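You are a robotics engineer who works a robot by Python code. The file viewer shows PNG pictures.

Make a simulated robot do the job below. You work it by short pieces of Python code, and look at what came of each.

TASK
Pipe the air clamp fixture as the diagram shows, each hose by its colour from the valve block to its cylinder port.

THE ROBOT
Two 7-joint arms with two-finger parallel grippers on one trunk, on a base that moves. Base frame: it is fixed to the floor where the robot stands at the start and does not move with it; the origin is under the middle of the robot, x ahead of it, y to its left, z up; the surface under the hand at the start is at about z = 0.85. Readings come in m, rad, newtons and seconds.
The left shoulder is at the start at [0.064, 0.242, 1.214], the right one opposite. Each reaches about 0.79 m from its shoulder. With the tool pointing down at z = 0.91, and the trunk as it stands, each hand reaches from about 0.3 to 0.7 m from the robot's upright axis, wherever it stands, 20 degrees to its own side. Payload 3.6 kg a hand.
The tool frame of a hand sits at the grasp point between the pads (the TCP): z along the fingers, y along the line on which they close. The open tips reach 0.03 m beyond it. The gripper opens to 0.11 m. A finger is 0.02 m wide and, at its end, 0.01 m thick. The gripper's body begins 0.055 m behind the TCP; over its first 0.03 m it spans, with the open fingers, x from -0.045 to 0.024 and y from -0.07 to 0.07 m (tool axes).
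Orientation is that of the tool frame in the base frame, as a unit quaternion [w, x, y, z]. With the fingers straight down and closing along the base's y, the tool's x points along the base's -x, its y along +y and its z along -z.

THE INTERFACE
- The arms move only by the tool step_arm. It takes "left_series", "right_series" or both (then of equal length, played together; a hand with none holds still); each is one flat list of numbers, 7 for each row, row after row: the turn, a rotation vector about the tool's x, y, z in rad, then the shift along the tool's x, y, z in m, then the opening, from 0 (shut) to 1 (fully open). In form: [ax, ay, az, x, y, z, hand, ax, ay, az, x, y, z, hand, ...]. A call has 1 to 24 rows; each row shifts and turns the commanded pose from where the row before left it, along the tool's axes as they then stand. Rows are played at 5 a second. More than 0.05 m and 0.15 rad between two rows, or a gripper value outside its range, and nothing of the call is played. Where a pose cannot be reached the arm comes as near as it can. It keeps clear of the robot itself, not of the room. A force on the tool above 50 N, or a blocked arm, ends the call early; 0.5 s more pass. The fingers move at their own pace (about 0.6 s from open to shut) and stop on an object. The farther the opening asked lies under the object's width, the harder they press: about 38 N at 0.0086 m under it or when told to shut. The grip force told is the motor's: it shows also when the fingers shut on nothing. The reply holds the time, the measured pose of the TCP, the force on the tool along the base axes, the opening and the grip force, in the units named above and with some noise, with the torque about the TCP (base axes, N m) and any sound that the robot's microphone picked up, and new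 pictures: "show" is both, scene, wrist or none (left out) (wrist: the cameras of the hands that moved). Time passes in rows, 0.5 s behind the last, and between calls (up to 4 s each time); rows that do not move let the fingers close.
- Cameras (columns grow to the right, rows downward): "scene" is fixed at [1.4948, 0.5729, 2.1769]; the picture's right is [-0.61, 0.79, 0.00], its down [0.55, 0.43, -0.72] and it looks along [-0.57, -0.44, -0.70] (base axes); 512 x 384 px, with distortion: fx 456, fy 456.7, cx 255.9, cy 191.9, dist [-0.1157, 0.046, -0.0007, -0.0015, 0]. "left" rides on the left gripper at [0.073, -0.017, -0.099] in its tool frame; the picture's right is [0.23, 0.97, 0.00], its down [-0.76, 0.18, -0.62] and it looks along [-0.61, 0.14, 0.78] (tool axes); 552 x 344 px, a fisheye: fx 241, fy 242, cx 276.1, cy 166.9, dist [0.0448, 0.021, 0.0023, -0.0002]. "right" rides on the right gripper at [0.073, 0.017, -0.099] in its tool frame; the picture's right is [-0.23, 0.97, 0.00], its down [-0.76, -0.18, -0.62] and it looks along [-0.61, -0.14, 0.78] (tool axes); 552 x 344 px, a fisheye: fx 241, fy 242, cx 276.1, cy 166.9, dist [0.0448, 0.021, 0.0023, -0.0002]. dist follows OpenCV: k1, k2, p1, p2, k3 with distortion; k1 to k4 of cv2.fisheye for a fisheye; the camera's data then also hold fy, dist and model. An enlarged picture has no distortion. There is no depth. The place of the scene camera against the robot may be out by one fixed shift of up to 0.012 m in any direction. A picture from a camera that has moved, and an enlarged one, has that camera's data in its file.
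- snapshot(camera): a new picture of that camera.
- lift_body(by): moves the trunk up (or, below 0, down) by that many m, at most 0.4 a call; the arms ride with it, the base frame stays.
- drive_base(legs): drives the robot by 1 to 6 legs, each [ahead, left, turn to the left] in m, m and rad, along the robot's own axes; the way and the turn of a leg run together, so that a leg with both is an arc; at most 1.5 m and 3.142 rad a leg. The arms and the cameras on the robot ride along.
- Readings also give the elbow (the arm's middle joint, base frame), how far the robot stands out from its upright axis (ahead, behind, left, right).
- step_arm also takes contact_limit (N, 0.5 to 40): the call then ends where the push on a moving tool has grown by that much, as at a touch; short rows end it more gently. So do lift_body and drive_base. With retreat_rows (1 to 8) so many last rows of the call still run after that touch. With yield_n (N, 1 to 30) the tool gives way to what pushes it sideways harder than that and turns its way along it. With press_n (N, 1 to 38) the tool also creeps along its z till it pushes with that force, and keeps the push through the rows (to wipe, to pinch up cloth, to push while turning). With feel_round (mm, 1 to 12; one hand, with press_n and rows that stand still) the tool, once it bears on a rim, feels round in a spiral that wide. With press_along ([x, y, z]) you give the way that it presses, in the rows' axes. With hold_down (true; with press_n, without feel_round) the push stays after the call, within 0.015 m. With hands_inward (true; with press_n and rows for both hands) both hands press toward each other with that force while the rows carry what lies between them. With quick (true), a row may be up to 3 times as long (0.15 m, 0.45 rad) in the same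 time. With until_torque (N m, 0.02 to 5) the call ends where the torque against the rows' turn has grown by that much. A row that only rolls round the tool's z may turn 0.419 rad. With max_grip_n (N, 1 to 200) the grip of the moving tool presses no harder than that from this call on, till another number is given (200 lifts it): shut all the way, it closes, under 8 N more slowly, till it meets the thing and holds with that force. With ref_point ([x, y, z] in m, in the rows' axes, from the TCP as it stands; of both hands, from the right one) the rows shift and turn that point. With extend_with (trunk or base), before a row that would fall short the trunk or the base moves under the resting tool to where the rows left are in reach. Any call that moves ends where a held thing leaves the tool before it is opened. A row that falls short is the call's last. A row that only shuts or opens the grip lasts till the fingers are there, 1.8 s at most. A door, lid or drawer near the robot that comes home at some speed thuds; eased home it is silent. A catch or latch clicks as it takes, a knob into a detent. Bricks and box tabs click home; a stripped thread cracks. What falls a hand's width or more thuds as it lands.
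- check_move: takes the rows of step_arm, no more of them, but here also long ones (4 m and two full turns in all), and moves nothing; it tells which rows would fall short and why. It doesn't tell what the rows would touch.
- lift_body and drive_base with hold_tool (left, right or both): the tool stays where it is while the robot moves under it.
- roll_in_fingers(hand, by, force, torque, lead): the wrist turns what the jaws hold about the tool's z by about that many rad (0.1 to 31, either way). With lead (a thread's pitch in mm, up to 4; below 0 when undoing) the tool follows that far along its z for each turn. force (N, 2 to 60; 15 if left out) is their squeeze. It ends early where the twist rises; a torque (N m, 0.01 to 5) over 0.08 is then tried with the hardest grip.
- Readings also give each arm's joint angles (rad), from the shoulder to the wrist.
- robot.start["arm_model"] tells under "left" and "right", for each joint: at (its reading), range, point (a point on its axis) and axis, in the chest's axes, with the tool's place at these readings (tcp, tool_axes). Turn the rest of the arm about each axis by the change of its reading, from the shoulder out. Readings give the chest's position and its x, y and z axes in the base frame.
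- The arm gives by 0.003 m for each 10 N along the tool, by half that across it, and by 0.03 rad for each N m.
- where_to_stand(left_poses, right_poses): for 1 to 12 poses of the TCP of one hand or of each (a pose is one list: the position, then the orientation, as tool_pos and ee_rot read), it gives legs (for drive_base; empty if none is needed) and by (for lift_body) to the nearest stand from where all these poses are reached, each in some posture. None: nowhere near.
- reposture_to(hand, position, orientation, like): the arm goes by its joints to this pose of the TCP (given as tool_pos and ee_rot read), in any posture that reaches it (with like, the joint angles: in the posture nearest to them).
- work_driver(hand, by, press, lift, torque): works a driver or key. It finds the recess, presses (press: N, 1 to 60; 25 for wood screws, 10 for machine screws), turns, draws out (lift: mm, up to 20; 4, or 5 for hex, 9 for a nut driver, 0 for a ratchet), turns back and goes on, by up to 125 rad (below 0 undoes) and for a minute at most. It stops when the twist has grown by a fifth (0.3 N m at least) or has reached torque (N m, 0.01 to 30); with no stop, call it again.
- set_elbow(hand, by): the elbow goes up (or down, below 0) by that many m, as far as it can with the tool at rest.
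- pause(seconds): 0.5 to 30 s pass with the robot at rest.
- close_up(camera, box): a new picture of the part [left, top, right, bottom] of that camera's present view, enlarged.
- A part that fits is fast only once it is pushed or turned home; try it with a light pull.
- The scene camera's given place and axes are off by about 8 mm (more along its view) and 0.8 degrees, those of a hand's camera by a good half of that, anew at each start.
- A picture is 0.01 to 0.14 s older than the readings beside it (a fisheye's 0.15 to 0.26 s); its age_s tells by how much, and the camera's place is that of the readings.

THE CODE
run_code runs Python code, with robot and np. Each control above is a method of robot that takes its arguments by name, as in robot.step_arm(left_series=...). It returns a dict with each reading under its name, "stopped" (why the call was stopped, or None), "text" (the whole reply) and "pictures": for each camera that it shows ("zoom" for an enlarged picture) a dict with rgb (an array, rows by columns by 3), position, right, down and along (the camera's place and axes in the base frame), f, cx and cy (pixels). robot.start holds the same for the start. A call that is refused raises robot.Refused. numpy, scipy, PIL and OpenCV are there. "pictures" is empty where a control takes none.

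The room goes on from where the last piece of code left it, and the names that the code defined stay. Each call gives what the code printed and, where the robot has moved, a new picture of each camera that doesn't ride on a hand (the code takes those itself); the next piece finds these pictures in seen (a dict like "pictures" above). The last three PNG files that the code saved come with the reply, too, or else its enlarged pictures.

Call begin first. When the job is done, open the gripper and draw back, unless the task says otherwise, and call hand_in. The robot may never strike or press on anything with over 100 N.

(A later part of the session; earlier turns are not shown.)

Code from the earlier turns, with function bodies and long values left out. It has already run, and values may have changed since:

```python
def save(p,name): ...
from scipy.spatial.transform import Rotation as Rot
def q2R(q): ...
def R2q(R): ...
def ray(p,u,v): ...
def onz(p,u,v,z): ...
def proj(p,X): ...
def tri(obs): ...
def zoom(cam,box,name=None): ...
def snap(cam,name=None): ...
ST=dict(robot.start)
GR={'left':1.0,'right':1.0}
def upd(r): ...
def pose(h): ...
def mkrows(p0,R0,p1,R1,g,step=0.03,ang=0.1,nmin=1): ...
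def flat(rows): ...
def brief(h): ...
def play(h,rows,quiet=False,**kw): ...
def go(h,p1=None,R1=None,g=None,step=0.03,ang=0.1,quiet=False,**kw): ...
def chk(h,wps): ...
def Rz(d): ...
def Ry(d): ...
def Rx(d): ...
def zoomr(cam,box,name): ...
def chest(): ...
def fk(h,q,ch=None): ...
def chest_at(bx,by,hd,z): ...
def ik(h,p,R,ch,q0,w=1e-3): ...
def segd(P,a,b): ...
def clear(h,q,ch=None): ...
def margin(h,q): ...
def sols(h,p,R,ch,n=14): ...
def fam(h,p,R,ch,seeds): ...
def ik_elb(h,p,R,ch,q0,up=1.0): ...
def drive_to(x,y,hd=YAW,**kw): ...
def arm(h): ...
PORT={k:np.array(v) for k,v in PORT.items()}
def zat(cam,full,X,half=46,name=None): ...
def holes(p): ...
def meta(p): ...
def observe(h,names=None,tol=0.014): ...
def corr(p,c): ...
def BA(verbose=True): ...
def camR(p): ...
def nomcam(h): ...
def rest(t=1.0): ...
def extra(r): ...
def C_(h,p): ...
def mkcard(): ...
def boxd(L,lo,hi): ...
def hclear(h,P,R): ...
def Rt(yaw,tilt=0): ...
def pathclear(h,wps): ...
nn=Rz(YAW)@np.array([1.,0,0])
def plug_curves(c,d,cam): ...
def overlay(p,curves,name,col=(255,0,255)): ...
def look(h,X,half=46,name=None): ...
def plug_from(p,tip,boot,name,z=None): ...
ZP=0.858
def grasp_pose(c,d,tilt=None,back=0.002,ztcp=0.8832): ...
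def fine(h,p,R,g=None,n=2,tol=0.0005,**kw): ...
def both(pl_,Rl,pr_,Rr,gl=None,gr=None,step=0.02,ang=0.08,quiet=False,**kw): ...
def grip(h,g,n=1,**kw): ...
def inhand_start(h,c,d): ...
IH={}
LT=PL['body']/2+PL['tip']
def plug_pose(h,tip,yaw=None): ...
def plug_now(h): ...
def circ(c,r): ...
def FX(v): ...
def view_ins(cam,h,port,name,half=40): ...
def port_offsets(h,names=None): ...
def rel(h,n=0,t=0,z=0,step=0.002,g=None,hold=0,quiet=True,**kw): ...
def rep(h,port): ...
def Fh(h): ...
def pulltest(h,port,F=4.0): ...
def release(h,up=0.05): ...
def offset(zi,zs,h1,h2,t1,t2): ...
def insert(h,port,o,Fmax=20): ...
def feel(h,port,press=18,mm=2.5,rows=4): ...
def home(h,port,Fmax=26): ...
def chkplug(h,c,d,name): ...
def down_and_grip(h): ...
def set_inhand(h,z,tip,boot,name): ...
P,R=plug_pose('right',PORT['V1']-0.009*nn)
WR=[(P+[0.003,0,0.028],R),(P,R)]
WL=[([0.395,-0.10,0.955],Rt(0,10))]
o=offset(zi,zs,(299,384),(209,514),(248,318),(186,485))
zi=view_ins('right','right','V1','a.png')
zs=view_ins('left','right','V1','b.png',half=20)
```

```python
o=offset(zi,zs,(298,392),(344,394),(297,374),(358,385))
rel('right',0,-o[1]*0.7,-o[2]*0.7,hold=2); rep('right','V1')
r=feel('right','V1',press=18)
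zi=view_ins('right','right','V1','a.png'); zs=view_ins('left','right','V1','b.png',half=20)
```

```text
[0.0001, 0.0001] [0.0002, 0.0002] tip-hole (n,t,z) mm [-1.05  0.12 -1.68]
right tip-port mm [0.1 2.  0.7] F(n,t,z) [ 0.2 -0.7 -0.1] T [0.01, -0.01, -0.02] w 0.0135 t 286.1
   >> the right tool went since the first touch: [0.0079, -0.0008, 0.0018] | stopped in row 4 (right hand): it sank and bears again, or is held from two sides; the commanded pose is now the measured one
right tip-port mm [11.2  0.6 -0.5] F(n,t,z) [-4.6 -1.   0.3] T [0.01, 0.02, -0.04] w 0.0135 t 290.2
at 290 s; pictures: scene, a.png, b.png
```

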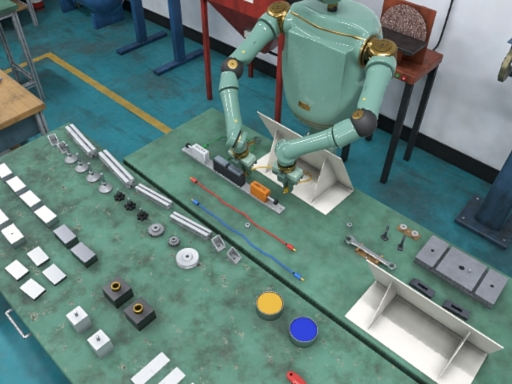

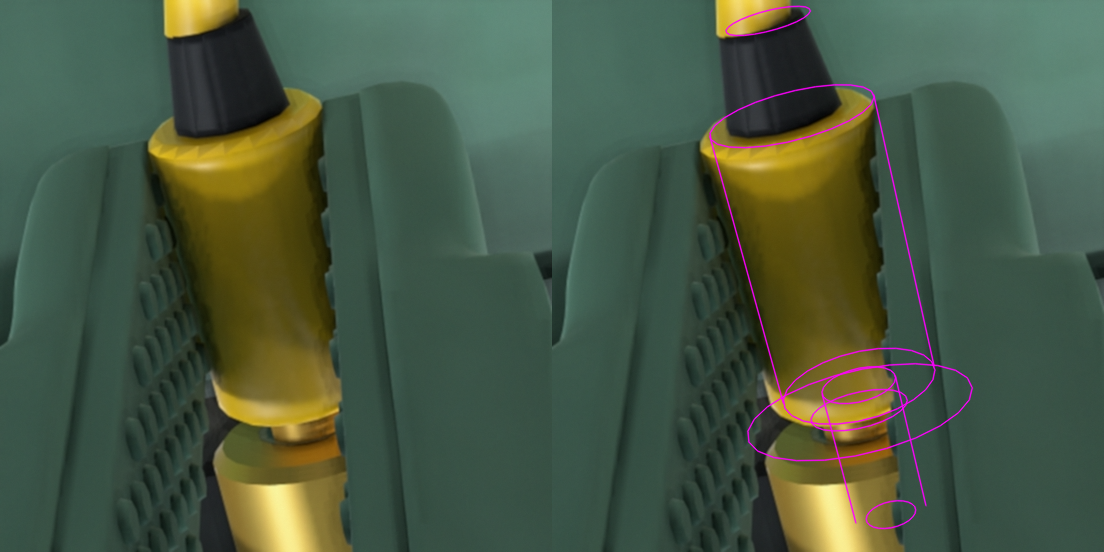

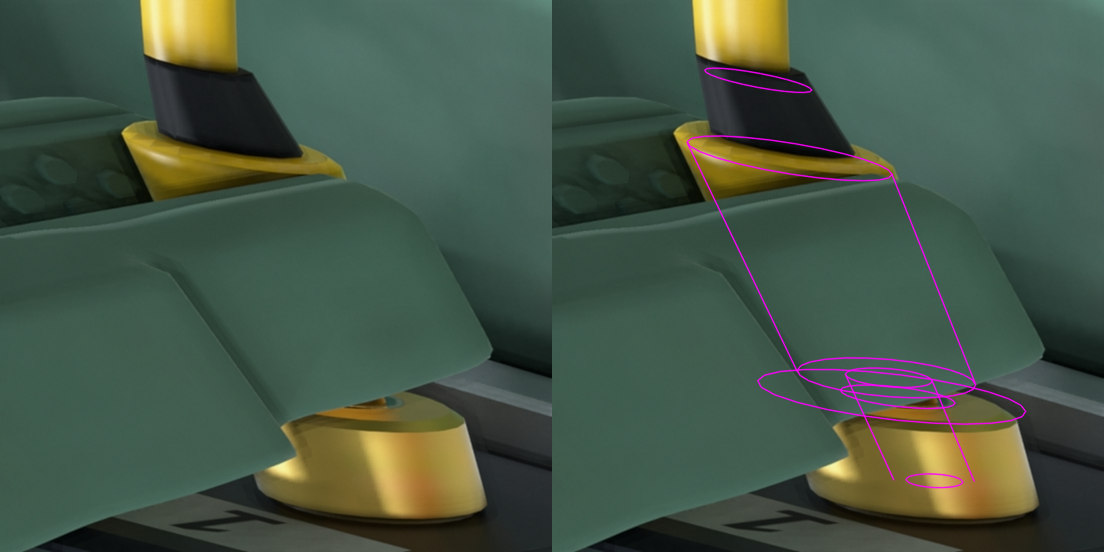

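```python
ok=home('right','V1')
if ok: pulltest('right','V1',3.5)
zi=view_ins('right','right','V1','a.png'); zs=view_ins('left','right','V1','b.png',half=20)
```

```text
right tip-port mm [11.3  0.6 -0.5] F(n,t,z) [-8.8 -0.6  1.3] T [-0.04, 0.03, -0.06] w 0.0135 t 291.1
right tip-port mm [11.3  0.6 -0.6] F(n,t,z) [-13.6  -2.3   3.6] T [-0.06, 0.15, -0.07] w 0.0135 t 292.1
right tip-port mm [11.3  0.5 -0.6] F(n,t,z) [-16.4  -2.7   3.8] T [-0.03, 0.26, -0.09] w 0.0135 t 293.1
right tip-port mm [12.1  0.4 -0.8] F(n,t,z) [-20.5  -1.3   3.7] T [0.0, 0.37, -0.05] w 0.0135 t 294.1
right tip-port mm [12.1  0.5 -1. ] F(n,t,z) [-22.4  -1.3   3.9] T [-0.02, 0.43, -0.04] w 0.0135 t 295.1
   >> heard: snap
right tip-port mm [13.8  1.8 -2. ] F(n,t,z) [-20.8  -2.    1.8] T [0.02, 0.45, -0.06] w 0.0135 t 296.1
snap
right tip-port mm [14.4  1.7 -2. ] F(n,t,z) [-13.3   0.9  -3.1] T [0.07, 0.27, 0.01] w 0.0135 t 297.2
right tip-port mm [14.4  1.6 -2. ] F(n,t,z) [-11.3  -1.4  -2.5] T [0.01, 0.23, -0.01] w 0.0135 t 298.3
right tip-port mm [14.5  1.7 -1.9] F(n,t,z) [-6.8  1.1 -4.3] T [0.01, 0.19, 0.04] w 0.0135 t 299.4
right tip-port mm [14.5  1.7 -1.9] F(n,t,z) [-4.5  0.5 -1. ] T [0.07, 0.07, -0.01] w 0.0135 t 300.3
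right tip-port mm [14.5  1.7 -1.9] F(n,t,z) [-2.   1.5 -1.5] T [0.04, 0.07, 0.0] w 0.0135 t 301.2
right tip-port mm [14.4  1.7 -1.9] F(n,t,z) [-0.8  0.2 -5.8] T [0.03, 0.11, -0.03] w 0.0135 t 302.1
right tip-port mm [14.5  1.7 -1.9] F(n,t,z) [ 2.4 -0.1 -2.5] T [-0.03, -0.06, -0.07] w 0.0135 t 303.0
right tip-port mm [14.5  1.7 -1.9] F(n,t,z) [ 1.8 -0.5 -2.2] T [0.01, -0.12, -0.03] w 0.0135 t 303.9
right tip-port mm [14.5  1.8 -1.9] F(n,t,z) [3.5 0.1 2.9] T [-0.07, -0.14, -0.03] w 0.0135 t 304.8
at 305 s; pictures: scene, a.png, b.png
```

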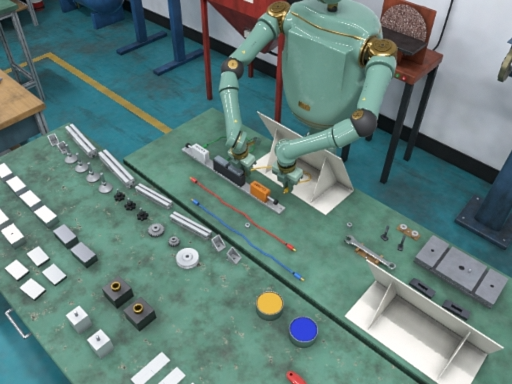

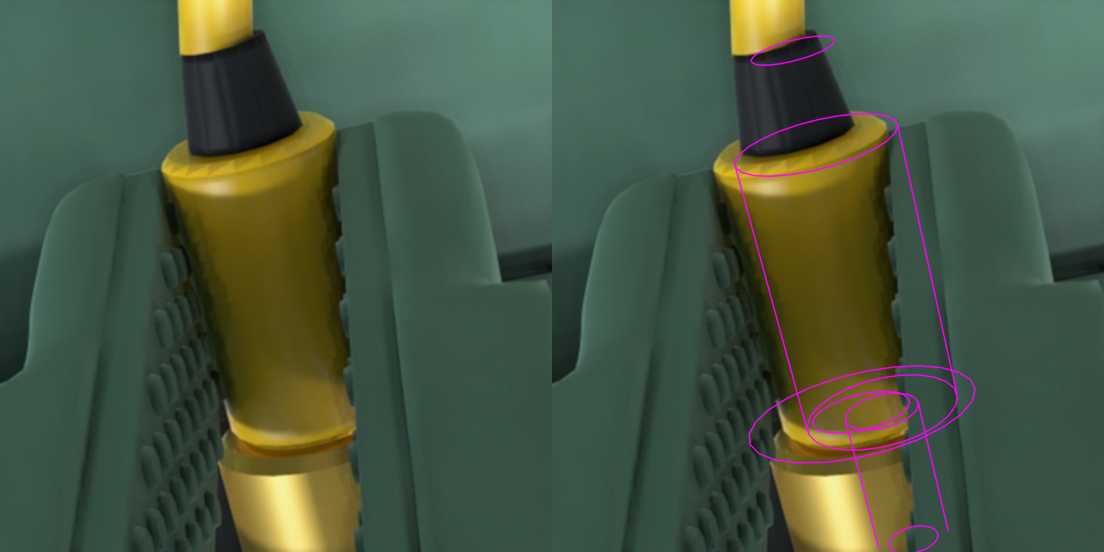

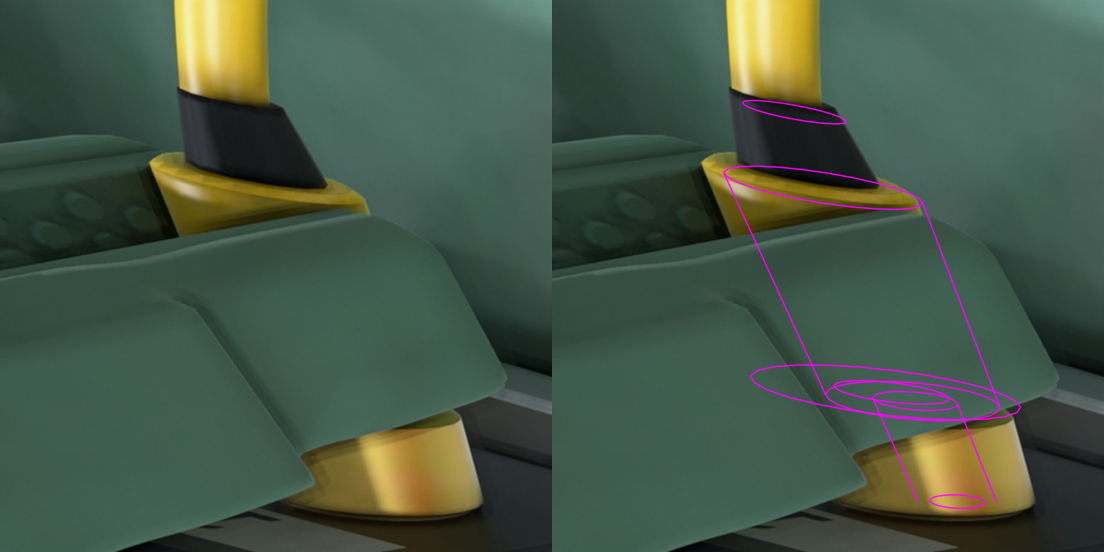

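```python
release('right')
W=[([0.38,-0.375,0.975],Rt(8,10))]; print(pathclear('right',W)); go('right',*W[0]); arm('right')
P,R=plug_pose('left',PORT['CPull']-0.007*nn); print(P)
WL=[(P+[-0.003,0.01,0.02],R),(P,R)]; print(pathclear('left',WL))
go('left',*WL[0],step=0.01); rest(0.5); arm('left')
fine('left',P,R,n=1,contact_limit=5); arm('left'); rest(0.5); rep('left','CPull')
zi=view_ins('left','left','CPull','a.png'); zs=view_ins('right','left','CPull','b.png',half=22); zoom('scene',[205,90,365,240],'c.png')
```

```text
F after open [0.1 0.3 0.6] 0.0274
right pos [ 0.3982 -0.3112  0.9669] z [-0.269  0.026 -0.963] y [0.087 0.996 0.002] F [0.8, -0.3, -0.1] T [0.0, -0.02, 0.02] w 0.0274 gf 0.1 stop None t 310.1
(0.02, 'cam', array([ 0.38 , -0.375,  0.975]))
right pos [ 0.3817 -0.375   0.9772] z [-0.172 -0.018 -0.985] y [-0.142  0.99   0.006] F [0.6, 0.3, -1.1] T [0.0, 0.0, -0.03] w 0.0274 gf 0.1 stop None t 311.3
   right q [ 1.424  0.344 -2.075  1.393 -1.859  1.3   -2.7  ] elb [0.2613, -0.5598, 1.3251] clr 0.136
[ 0.3776 -0.1714  0.9165]
(0.018, 'cam', array([ 0.379, -0.144,  0.942]))
left pos [ 0.3738 -0.1619  0.9366] z [-0.175  0.014 -0.984] y [ 0.088  0.996 -0.002] F [-0.1, 0.4, -0.6] T [0.01, 0.0, -0.06] w 0.0131 gf 37.7 stop None t 313.2
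   left q [ 1.258  0.276 -1.969  1.339 -1.997  1.304 -2.393] elb [0.3127, 0.0645, 1.2762] clr 0.100
left pos [ 0.3788 -0.1715  0.9164] z [-0.175  0.014 -0.984] y [ 0.086  0.996 -0.002] F [-1.1, 0.3, -0.5] T [0.02, 0.01, -0.03] w 0.0131 gf 37.4 stop None t 315.9
   left q [ 1.211  0.22  -1.967  1.229 -1.984  1.281 -2.431] elb [0.3087, 0.045, 1.2609] clr 0.090
left tip-port mm [-5.8  0.  -0.1] F(n,t,z) [0.2 0.1 0. ] T [0.01, -0.01, -0.04] w 0.0131 t 316.4
at 316 s; pictures: scene, a.png, b.png, c.png
```

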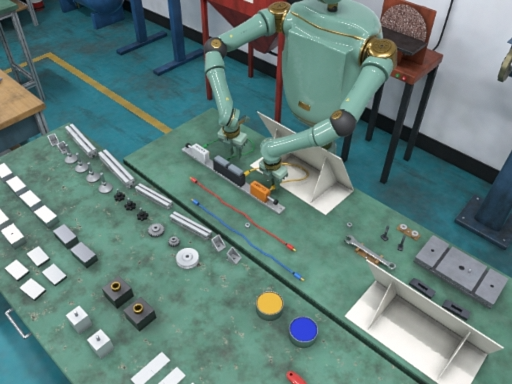

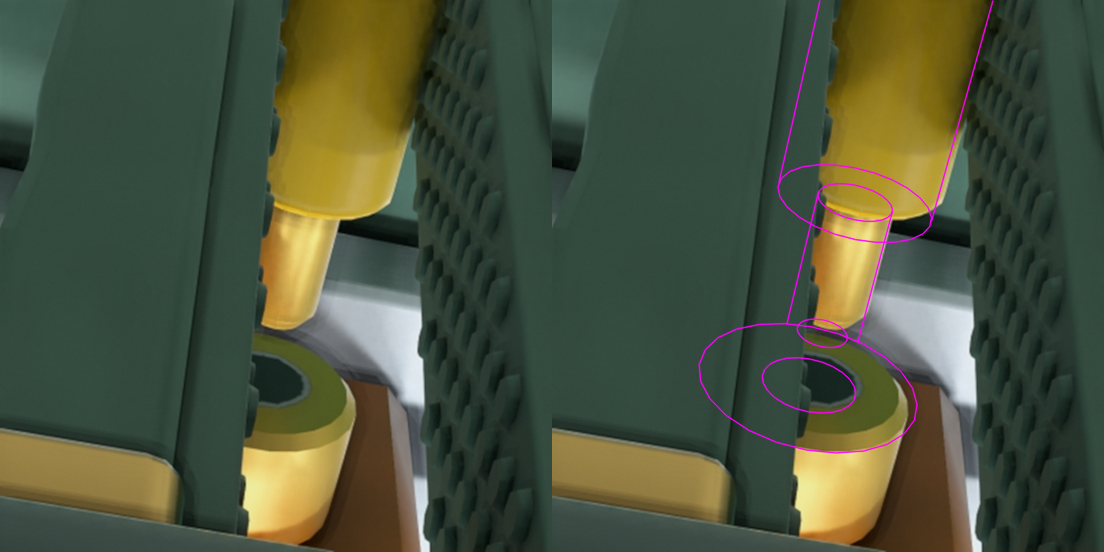

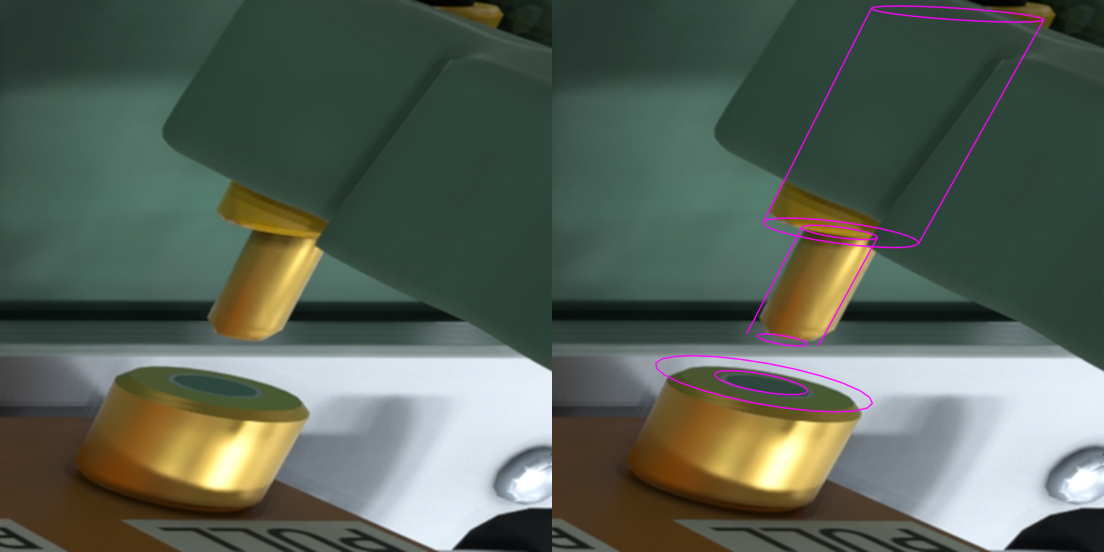

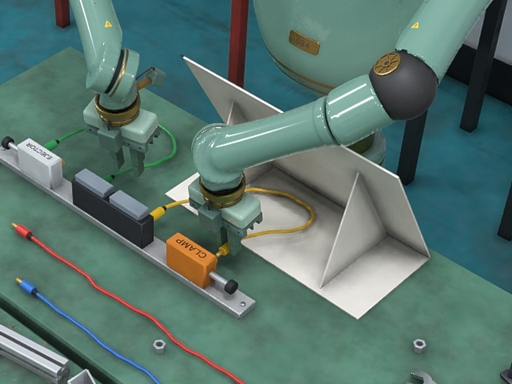

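```python
o=offset(zi,zs,(264,379),(216,385),(280,314),(243,333))
rel('left',-o[0]-0.002,-o[1],-o[2],hold=3); rep('left','CPull')
r=feel('left','CPull',press=14); brief('left')
zi=view_ins('left','left','CPull','a.png'); zs=view_ins('right','left','CPull','b.png',half=22)
```

```text
[0.0005, 0.0005] [0.0006, 0.0006] tip-hole (n,t,z) mm [-7.14 -0.02 -0.13]
left tip-port mm [-0.4 -0.5  1.7] F(n,t,z) [ 0.5  0.3 -0.3] T [0.04, -0.04, -0.02] w 0.0131 t 317.6
   >> the left tool went since the first touch: [0.0062, -0.0006, 0.0009] | stopped in row 4 (left hand): it sank and bears again, or is held from two sides; the commanded pose is now the measured one
left tip-port mm [10.   0.9  0.1] F(n,t,z) [-6.5  0.1  3.2] T [0.04, 0.04, 0.02] w 0.0131 t 321.1
left pos [ 0.3956 -0.1722  0.9177] z [-0.214  0.023 -0.977] y [0.089 0.996 0.004] F [-6.5, 0.7, 3.2] T [0.04, 0.04, 0.02] w 0.0131 gf 38.6 stop stopped in row 4 (left hand): it sank and bears again, or is held from two sides; the commanded pose is now the measured one t 321.1
at 321 s; pictures: scene, a.png, b.png
```

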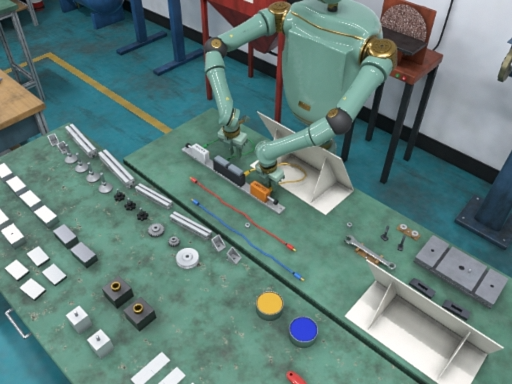

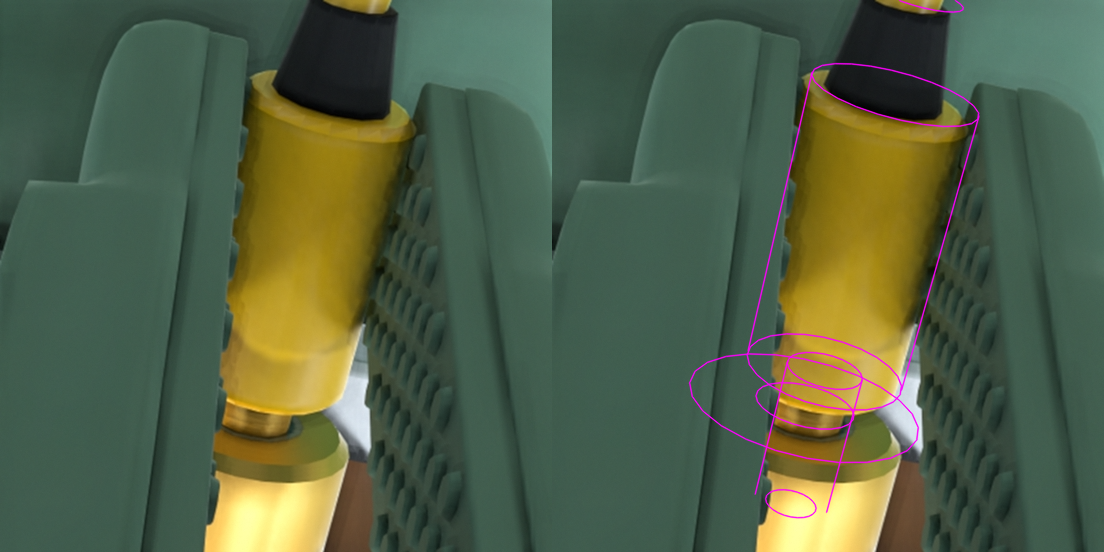

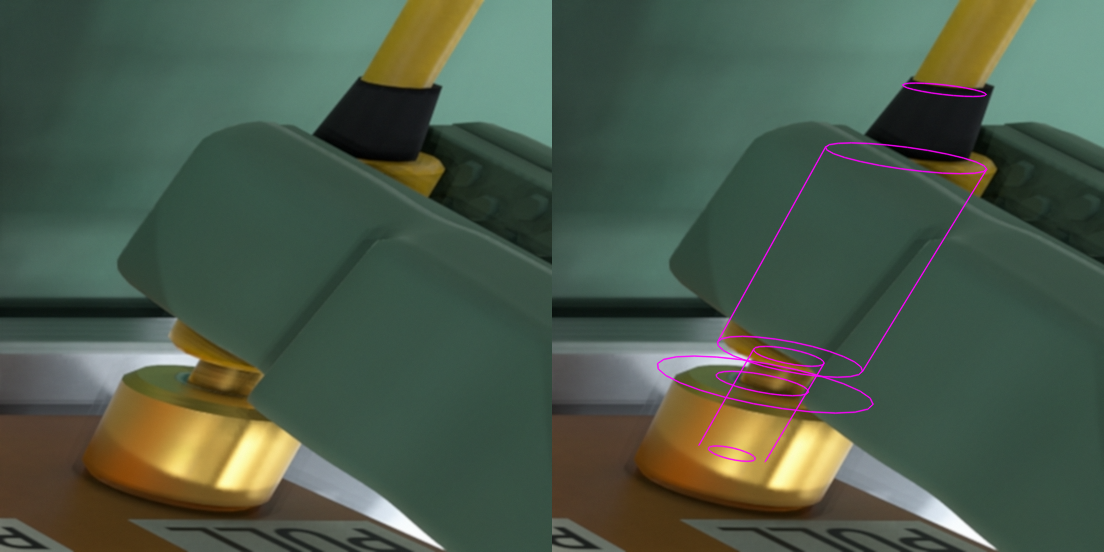

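```python
def level(h,port):
    P,R=pose(h); _,Rw=plug_pose(h,PORT[port]); rv=Rot.from_matrix(R.T@Rw).as_rotvec(); ci,di=IH[h]
    if np.linalg.norm(rv)<0.012: return
    play(h,[list(rv/3)+[0,0,0,GR[h]]]*3+[[0,0,0,0,0,0,GR[h]]]*2,quiet=True,ref_point=[float(x) for x in ci+di*(LT-0.005)]); rep(h,port)
level('left','CPull')
ok=home('left','CPull')
if ok: pulltest('left','CPull',3.5)
brief('left')
zi=view_ins('left','left','CPull','a.png'); zs=view_ins('right','left','CPull','b.png',half=22)
```

```text
left tip-port mm [11.6  0.8  0.4] F(n,t,z) [-3.3 -0.9  2.7] T [0.02, -0.01, -0.02] w 0.0131 t 322.3
left tip-port mm [11.5  0.8  0.3] F(n,t,z) [-7.   1.2  2.5] T [-0.01, 0.07, 0.01] w 0.0131 t 323.3
left tip-port mm [11.7  0.8  0.4] F(n,t,z) [-9.3  1.9  1.8] T [0.08, 0.2, 0.06] w 0.0131 t 324.3
left tip-port mm [11.6  0.8  0.3] F(n,t,z) [-12.5   1.2   2.8] T [0.06, 0.29, 0.0] w 0.0131 t 325.3
   >> heard: snap
left tip-port mm [14.8  0.9  0.1] F(n,t,z) [-11.4   2.4  -1. ] T [0.09, 0.31, 0.04] w 0.0131 t 326.3
left tip-port mm [14.5  0.   0.4] F(n,t,z) [-12.4   2.3   2.4] T [0.05, 0.24, -0.01] w 0.0131 t 327.3
left tip-port mm [14.4 -0.   0.3] F(n,t,z) [-18.9   3.3   0.4] T [0.08, 0.34, 0.03] w 0.0131 t 328.3
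snap
left tip-port mm [14.4  0.   0.3] F(n,t,z) [-14.1   1.7   2.4] T [0.11, 0.23, 0.04] w 0.0131 t 329.4
left tip-port mm [14.5  0.1  0.4] F(n,t,z) [-8.7 -1.  -1.3] T [0.03, 0.19, -0.03] w 0.0131 t 330.5
left tip-port mm [14.4  0.   0.3] F(n,t,z) [-5.7 -1.3 -1.2] T [-0.03, 0.23, -0.05] w 0.0131 t 331.6
left tip-port mm [14.5  0.1  0.4] F(n,t,z) [-3.1 -1.8 -2.2] T [-0.04, 0.14, -0.06] w 0.0131 t 332.5
left tip-port mm [14.5  0.1  0.4] F(n,t,z) [-2.9 -1.9 -2.1] T [-0.07, 0.17, -0.04] w 0.0131 t 333.4
left tip-port mm [14.5  0.1  0.5] F(n,t,z) [-0.2 -3.5 -2.6] T [-0.05, 0.1, -0.06] w 0.0131 t 334.3
left tip-port mm [14.4  0.1  0.5] F(n,t,z) [-1.5 -0.4  0. ] T [-0.02, 0.07, -0.04] w 0.0131 t 335.2
left tip-port mm [14.5  0.   0.6] F(n,t,z) [ 2.1 -0.5 -2. ] T [-0.03, 0.01, 0.02] w 0.0131 t 336.1
left tip-port mm [14.3  0.1  0.5] F(n,t,z) [ 5.2 -2.  -3.2] T [-0.03, -0.05, -0.01] w 0.0131 t 337.0
left pos [ 0.3987 -0.1731  0.9169] z [-0.169  0.013 -0.986] y [ 0.088  0.996 -0.002] F [5.0, -2.4, -3.2] T [-0.03, -0.05, -0.01] w 0.0131 gf 37.8 stop None t 337.0
at 337 s; pictures: scene, a.png, b.png
```

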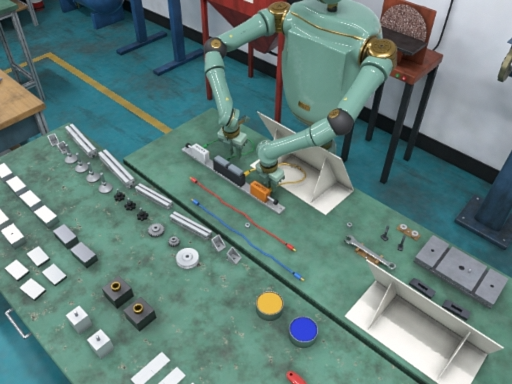

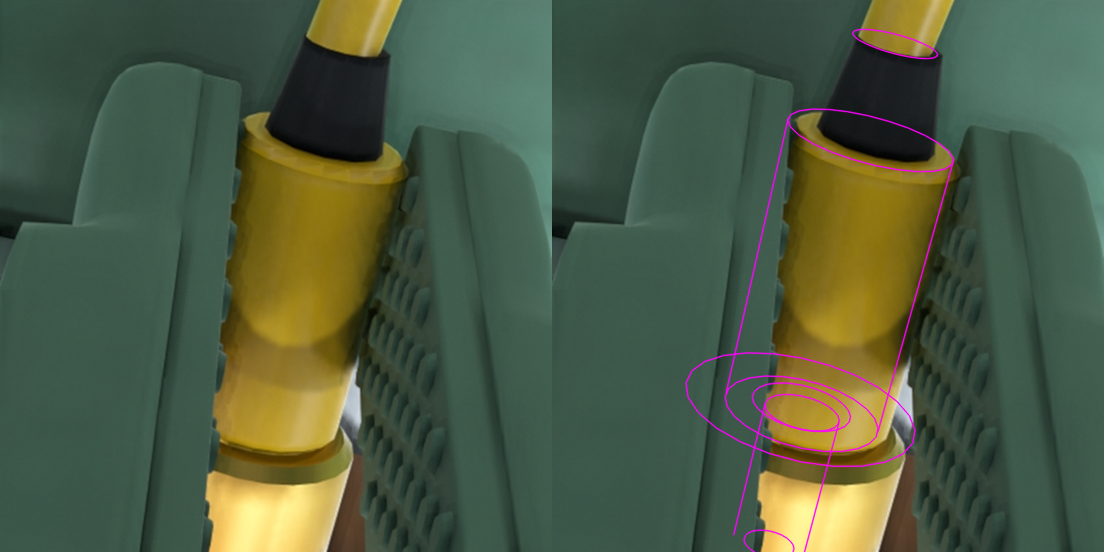

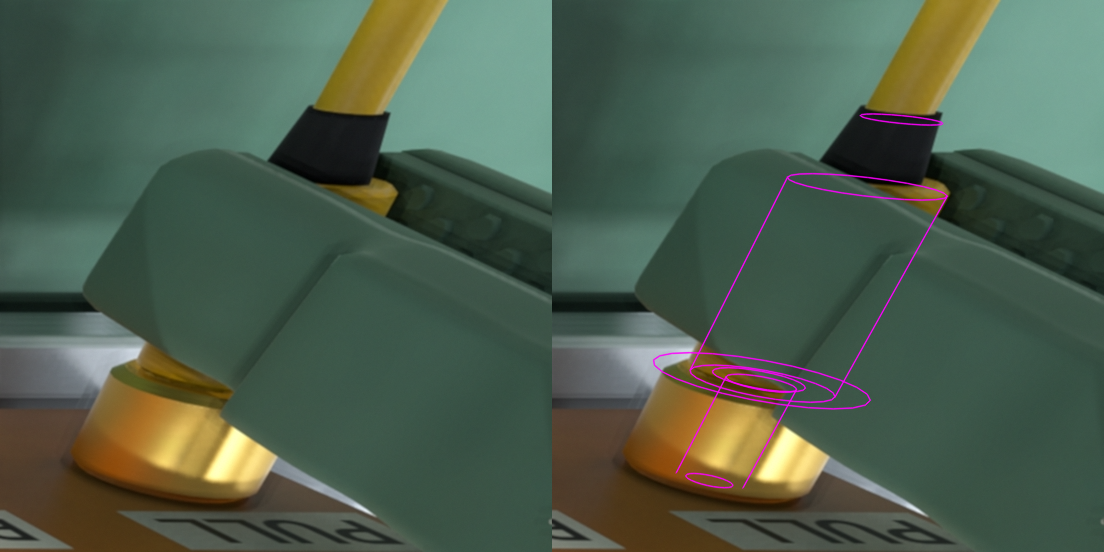

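```python
release('left')
WL=[([0.44,-0.12,1.04],Rt(10,10)),([0.52,0.02,1.10],Rt(85,10))]; WR=[([0.43,-0.40,1.04],Rt(-15,10)),([0.50,-0.46,1.10],Rt(-95,10))]
print(pathclear('left',WL),pathclear('right',WR))
both(*WL[0],*WR[0],quiet=True); both(*WL[1],*WR[1],gl=0.4,gr=0.4,quiet=True)
r=upd(robot.lift_body(by=-0.09)); extra(r); print(chest()[0]); arm('left'); arm('right')
rl=np.array([0.572,0.04,ZP]); rr=np.array([0.528,-0.47,ZP])
both(rl+[0,0,0.11],Rt(85,10),rr+[0,0,0.11],Rt(-95,10)); rest(); arm('left'); arm('right')
zr=look('right',rr,46,'a.png'); zl=look('left',rl,46,'b.png'); zoom('scene',[185,90,365,270],'c.png')
```

```text
F after open [-0.3 -0.4 -0.3] 0.0276
left pos [ 0.4027 -0.173   0.9668] z [-0.171  0.012 -0.985] y [ 0.088  0.996 -0.004] F [0.0, 0.0, 0.4] T [-0.02, 0.04, -0.02] w 0.0276 gf 0.1 stop None t 342.8
(0.028, 'cam', array([ 0.403, -0.173,  0.967])) (0.021, 'cam', array([ 0.381, -0.374,  0.976]))
[-0.0069 -0.2115  1.3014]
   left q [ 1.494  0.801 -1.679  1.384 -1.901  1.478 -1.449] elb [0.2865, 0.2098, 1.2614] clr 0.165
   right q [ 1.564  0.583 -1.799  1.272 -1.806  1.412 -1.335] elb [0.2516, -0.626, 1.2719] clr 0.254
left pos [0.572  0.0408 0.9651] z [-0.01  -0.177 -0.984] y [-0.996  0.085 -0.005] F [-0.1, 0.3, -0.6] T [0.01, -0.01, 0.0] w 0.0444 gf 0.0 stop None t 351.3
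right pos [ 0.5264 -0.4697  0.9687] z [ 0.017  0.177 -0.984] y [ 0.996 -0.092  0.   ] F [1.0, -0.5, -0.3] T [-0.04, 0.0, 0.02] w 0.0447 gf 0.2 stop None t 351.3
   left q [ 1.414  0.628 -1.67   0.96  -1.827  1.442 -1.691] elb [0.3078, 0.1618, 1.2373] clr 0.144
   right q [ 1.475  0.475 -1.785  1.014 -1.765  1.37  -1.468] elb [0.2653, -0.5968, 1.2485] clr 0.243
at 352 s; pictures: scene, a.png, b.png, c.png
```

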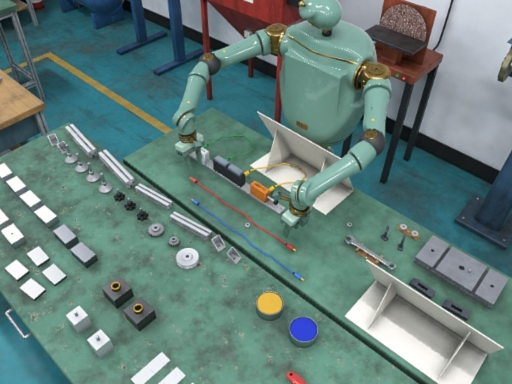

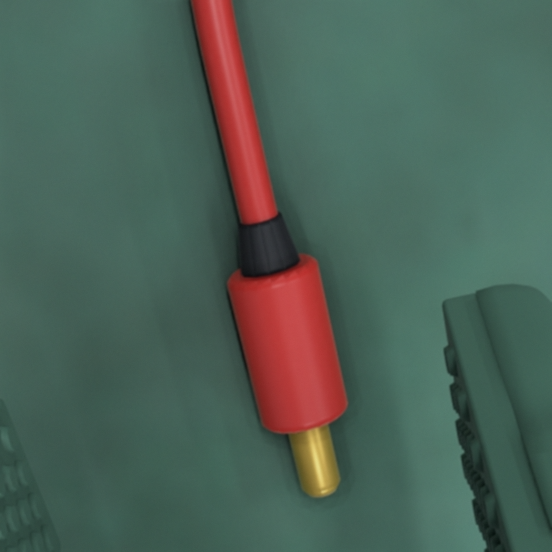

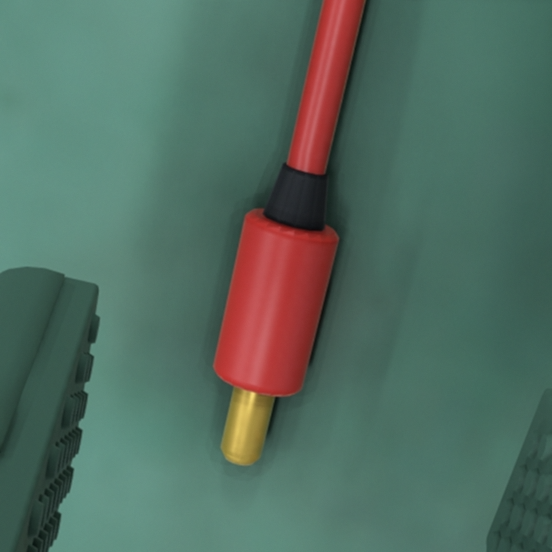

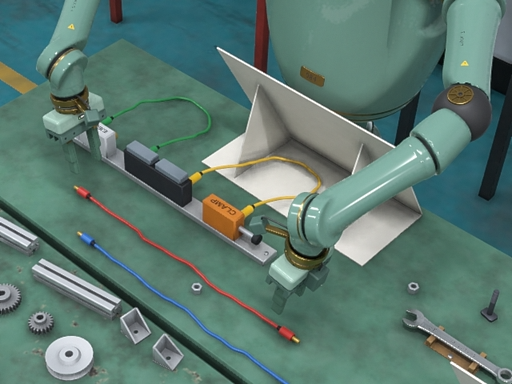

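```python
cr,dr=plug_from(zr,(322,489),(259,219),'a.png'); cl,dl=plug_from(zl,(241,457),(306,171),'b.png')
Pr,Rr_=grasp_pose(cr,dr,back=0.003); Pl,Rl_=grasp_pose(cl,dl,back=0.002); print(Pr,Pl)
q,e=ik('left',Pl,Rl_,chest(),np.array(ST['left_joint angles'])); print(q,e,clear('left',q))
both(Pl+[0,0,0.03],Rl_,Pr+[0,0,0.03],Rr_,gl=0.27,gr=0.27,step=0.012); rest(0.5); arm('left')
fine('left',Pl+[0,0,0.018],Rl_,n=1); fine('right',Pr+[0,0,0.018],Rr_,n=1); arm('left'); arm('right')
zr=chkplug('right',cr,dr,'a.png'); zl=chkplug('left',cl,dl,'b.png')
```

```text
centre [ 0.5272 -0.4788  0.858 ] yaw -94.8 len 0.0472
centre [0.5724 0.0411 0.858 ] yaw 85.3 len 0.0473
[ 0.5271 -0.4802  0.8832] [0.5726 0.0435 0.8832]
[ 1.2479  0.4611 -1.6305  0.613  -1.769   1.333  -1.8518] 9.765748518789942e-06 0.08344887258646544
left pos [0.5738 0.0424 0.9139] z [-0.012 -0.172 -0.985] y [-0.997  0.077 -0.001] F [0.2, 0.2, 0.8] T [0.01, -0.02, 0.01] w 0.0295 gf 0.1 stop None t 354.2
right pos [ 0.5285 -0.4795  0.9129] z [ 0.02   0.173 -0.985] y [ 0.997 -0.083  0.006] F [-0.1, 0.5, 0.1] T [-0.02, 0.01, 0.02] w 0.0291 gf 0.1 stop None t 354.2
   left q [ 1.316  0.539 -1.655  0.775 -1.796  1.37  -1.765] elb [0.3133, 0.1391, 1.2082] clr 0.111
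left pos [0.5712 0.0439 0.9008] z [-0.014 -0.17  -0.985] y [-0.996  0.087 -0.   ] F [0.3, -0.2, 0.9] T [-0.03, 0.0, 0.0] w 0.0295 gf 0.0 stop None t 355.9
right pos [ 0.5281 -0.4798  0.9009] z [ 0.004  0.172 -0.985] y [ 0.997 -0.081 -0.01 ] F [0.9, -0.1, -0.5] T [0.02, 0.02, 0.0] w 0.0291 gf 0.1 stop None t 357.5
   left q [ 1.288  0.524 -1.649  0.742 -1.787  1.349 -1.787] elb [0.3126, 0.1364, 1.199] clr 0.102
   right q [ 1.335  0.384 -1.77   0.778 -1.728  1.295 -1.6  ] elb [0.2641, -0.5703, 1.2039] clr 0.215
at 357 s; pictures: scene, a.png, b.png
```

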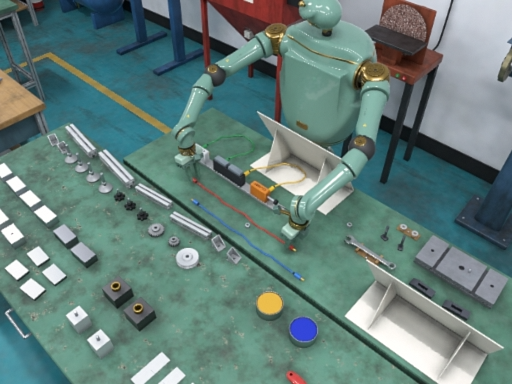

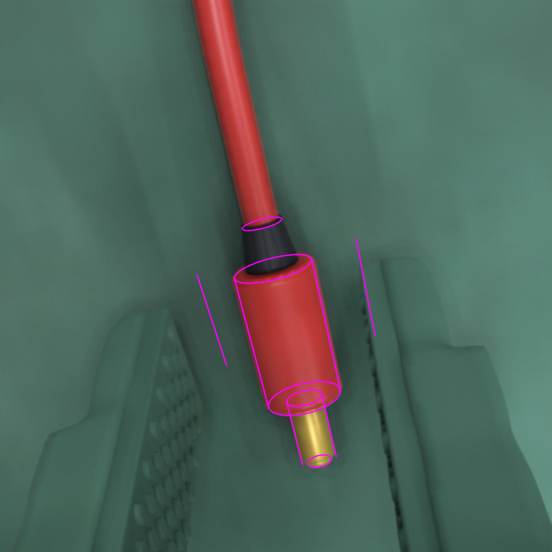

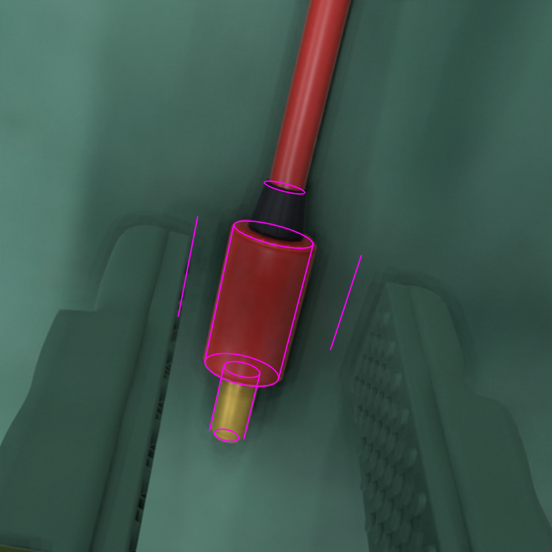

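```python
rel('left',0.001,-0.001,0)
down_and_grip('left'); down_and_grip('right'); arm('left')
zr=C_('right',zoom('right',[215,70,335,190],'a.png')); zl=C_('left',zoom('left',[215,70,335,190],'b.png'))
```

```text
left pos [0.5728 0.0431 0.8828] z [-0.014 -0.17  -0.985] y [-0.996  0.085 -0.   ] F [0.9, -0.1, -0.5] T [-0.02, -0.03, 0.01] w 0.0295 gf 0.0 stop None t 360.4
left pos [0.5738 0.0417 0.8829] z [-0.014 -0.17  -0.985] y [-0.996  0.085 -0.   ] F [0.5, 0.1, 0.5] T [0.01, 0.01, 0.01] w 0.0134 gf 38.2 stop None t 361.8
right pos [ 0.5267 -0.4795  0.8831] z [ 0.004  0.172 -0.985] y [ 0.997 -0.081 -0.01 ] F [0.1, -0.6, -0.1] T [-0.01, -0.01, 0.03] w 0.0291 gf 0.0 stop None t 363.9
right pos [ 0.5272 -0.4796  0.8836] z [ 0.004  0.172 -0.985] y [ 0.997 -0.081 -0.01 ] F [0.6, -0.7, -0.2] T [-0.02, 0.03, 0.02] w 0.0134 gf 37.6 stop None t 365.4
   left q [ 1.251  0.459 -1.637  0.616 -1.766  1.332 -1.848] elb [0.3121, 0.1187, 1.1897] clr 0.084
at 365 s; pictures: scene, a.png, b.png
```

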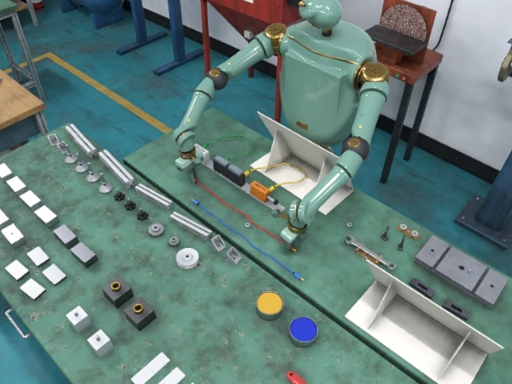

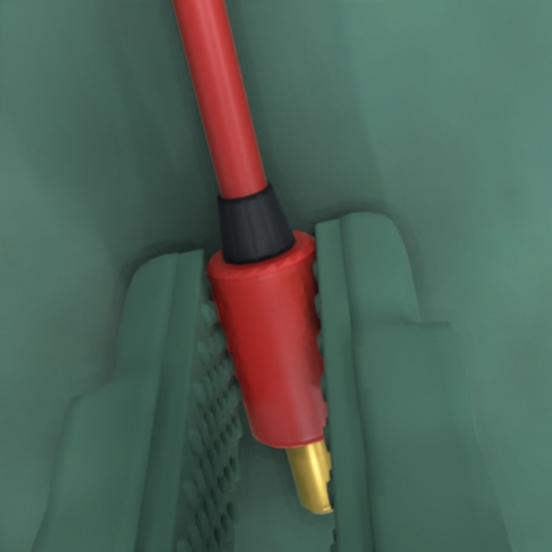

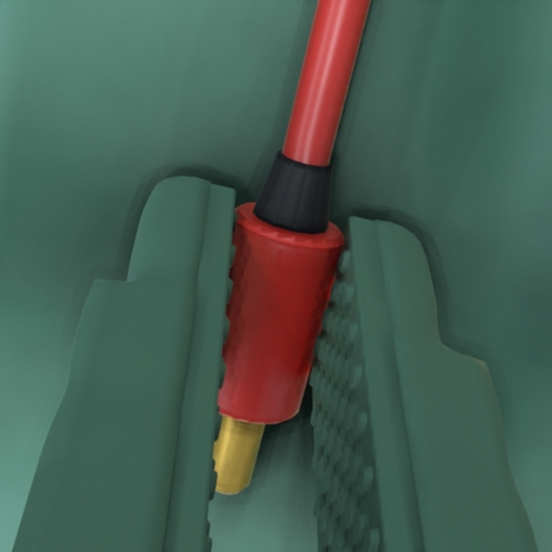

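```python
set_inhand('right',zr,(319,505),(245,194),'a.png'); set_inhand('left',zl,(230,484),(307,161),'b.png')
Pl,_=pose('left'); Pr,_=pose('right')
both(Pl+[-0.004,-0.012,0.06],None,Pr+[-0.004,0.012,0.06],None,step=0.012,quiet=True)
both(Pl+[-0.02,-0.02,0.17],None,Pr+[-0.02,0.02,0.17],None,step=0.02,quiet=True)
r=upd(robot.lift_body(by=0.085)); extra(r); print(chest()[0])
drive_to(-0.036,-0.32,-5.0); brief('left'); brief('right')
WL=[([0.47,-0.18,1.07],Rt(50,10))]; WR=[([0.43,-0.55,1.07],Rt(-60,10))]
print(pathclear('left',WL),pathclear('right',WR))
both(*WL[0],*WR[0]); arm('left'); arm('right'); rest(0.5); zoom('scene',[165,70,345,250],'c.png')
```

```text
centre [ 0.5248 -0.478   0.858 ] yaw -95.5 len 0.0472
right in hand c [-0.003  -0.0022  0.0255] d [-0.9851 -0.0143 -0.1715]
centre [0.5736 0.0406 0.858 ] yaw 85.8 len 0.0478
left in hand c [-0.0031  0.0001  0.0247] d [-0.9853  0.0119 -0.1706]
[-0.0186 -0.2101  1.3835]
base [-0.0405, -0.3206, -0.09] None
left pos [ 0.5437 -0.0939  1.1377] z [-0.016 -0.168 -0.986] y [-0.996  0.091  0.001] F [-0.7, -0.1, 0.0] T [0.02, -0.02, 0.05] w 0.0134 gf 37.8 stop None t 372.5
right pos [ 0.496  -0.5736  1.1393] z [ 0.01   0.172 -0.985] y [ 0.996 -0.085 -0.005] F [0.6, -0.3, 0.0] T [-0.04, -0.04, 0.01] w 0.0134 gf 37.7 stop None t 372.5
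(0.108, 'body', array([ 0.47, -0.18,  1.07])) (0.178, 'cam', array([ 0.43, -0.55,  1.07]))
left pos [ 0.4693 -0.1831  1.0712] z [-0.115 -0.13  -0.985] y [-0.765  0.645  0.004] F [-0.4, 0.8, -0.9] T [0.01, -0.02, 0.02] w 0.0134 gf 37.6 stop None t 374.5
right pos [ 0.4287 -0.549   1.0706] z [-0.086  0.153 -0.984] y [0.865 0.502 0.002] F [0.5, -0.6, -1.5] T [0.0, -0.01, 0.01] w 0.0134 gf 37.8 stop None t 374.5
   left q [ 1.47   0.595 -1.772  1.381 -1.876  1.491 -1.861] elb [0.2937, 0.0428, 1.3393] clr 0.199
   right q [ 1.518  0.586 -1.854  1.407 -1.812  1.424 -1.827] elb [0.226, -0.7386, 1.3522] clr 0.272
at 375 s; pictures: scene, a.png, b.png, c.png
```

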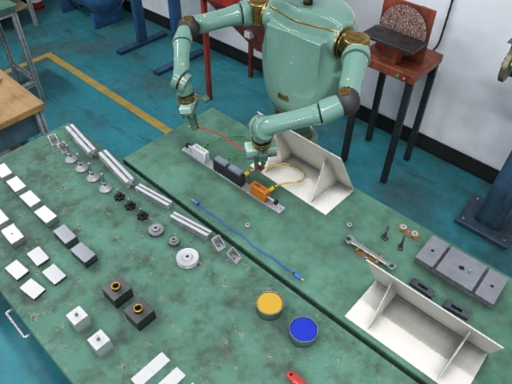

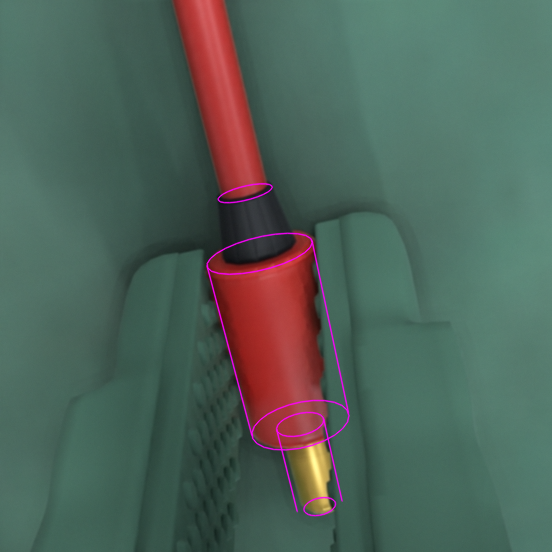

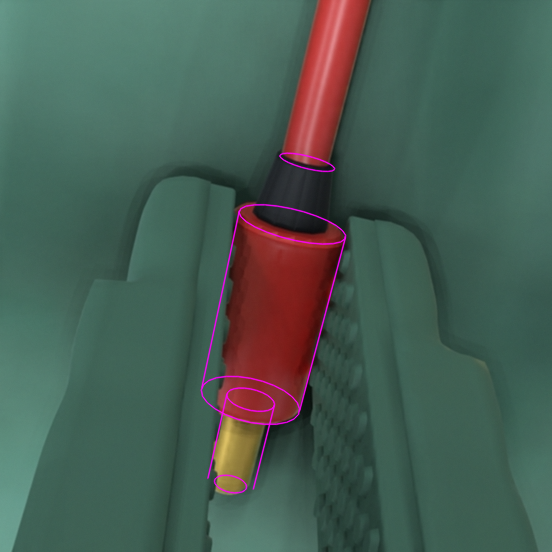

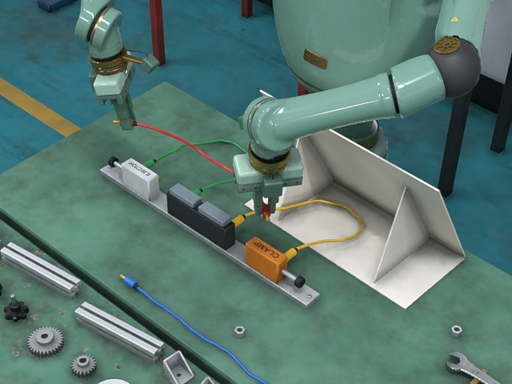

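```python
WL=[([0.43,-0.26,1.01],Rt(25,10)),([0.40,-0.235,0.97],Rt(20,10))]; WR=[([0.39,-0.50,1.01],Rt(-20,10)),([0.36,-0.45,0.965],Rt(-5,10))]
print(pathclear('left',WL),pathclear('right',WR))
both(*WL[0],*WR[0],step=0.015); rest(0.5); zoom('scene',[175,80,335,230],'a.png')
both(*WL[1],*WR[1],step=0.012); arm('left'); arm('right'); rest(0.5); zoom('scene',[175,80,335,230],'b.png'); snap('right','c.png')
```

```text
(0.043, 'cam', array([ 0.4  , -0.235,  0.97 ])) (0.046, 'cam', array([ 0.36 , -0.45 ,  0.965]))
left pos [ 0.4306 -0.2574  1.0076] z [-0.156 -0.071 -0.985] y [-0.421  0.907  0.001] F [-0.2, 0.4, -0.7] T [0.02, -0.04, -0.01] w 0.0134 gf 38.0 stop None t 377.3
right pos [ 0.3904 -0.501   1.0087] z [-0.164  0.058 -0.985] y [ 0.347  0.938 -0.003] F [-0.3, 0.1, -0.5] T [-0.02, 0.0, 0.0] w 0.0134 gf 38.0 stop None t 377.3
left pos [ 0.3994 -0.2353  0.9699] z [-0.16  -0.055 -0.986] y [-0.342  0.94   0.004] F [0.2, -0.7, -0.4] T [-0.03, -0.03, 0.01] w 0.0134 gf 37.9 stop None t 379.9
right pos [ 0.3599 -0.4482  0.9647] z [-0.171  0.017 -0.985] y [0.083 0.997 0.003] F [0.8, 0.1, -0.7] T [-0.02, -0.04, -0.01] w 0.0134 gf 38.5 stop None t 379.9
   left q [ 1.314  0.442 -1.885  1.408 -1.965  1.332 -2.096] elb [0.2988, -0.0053, 1.292] clr 0.129
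   right q [ 1.374  0.295 -2.011  1.401 -1.915  1.311 -2.409] elb [0.2558, -0.6596, 1.3014] clr 0.147
at 381 s; pictures: scene, a.png, b.png, c.png
```

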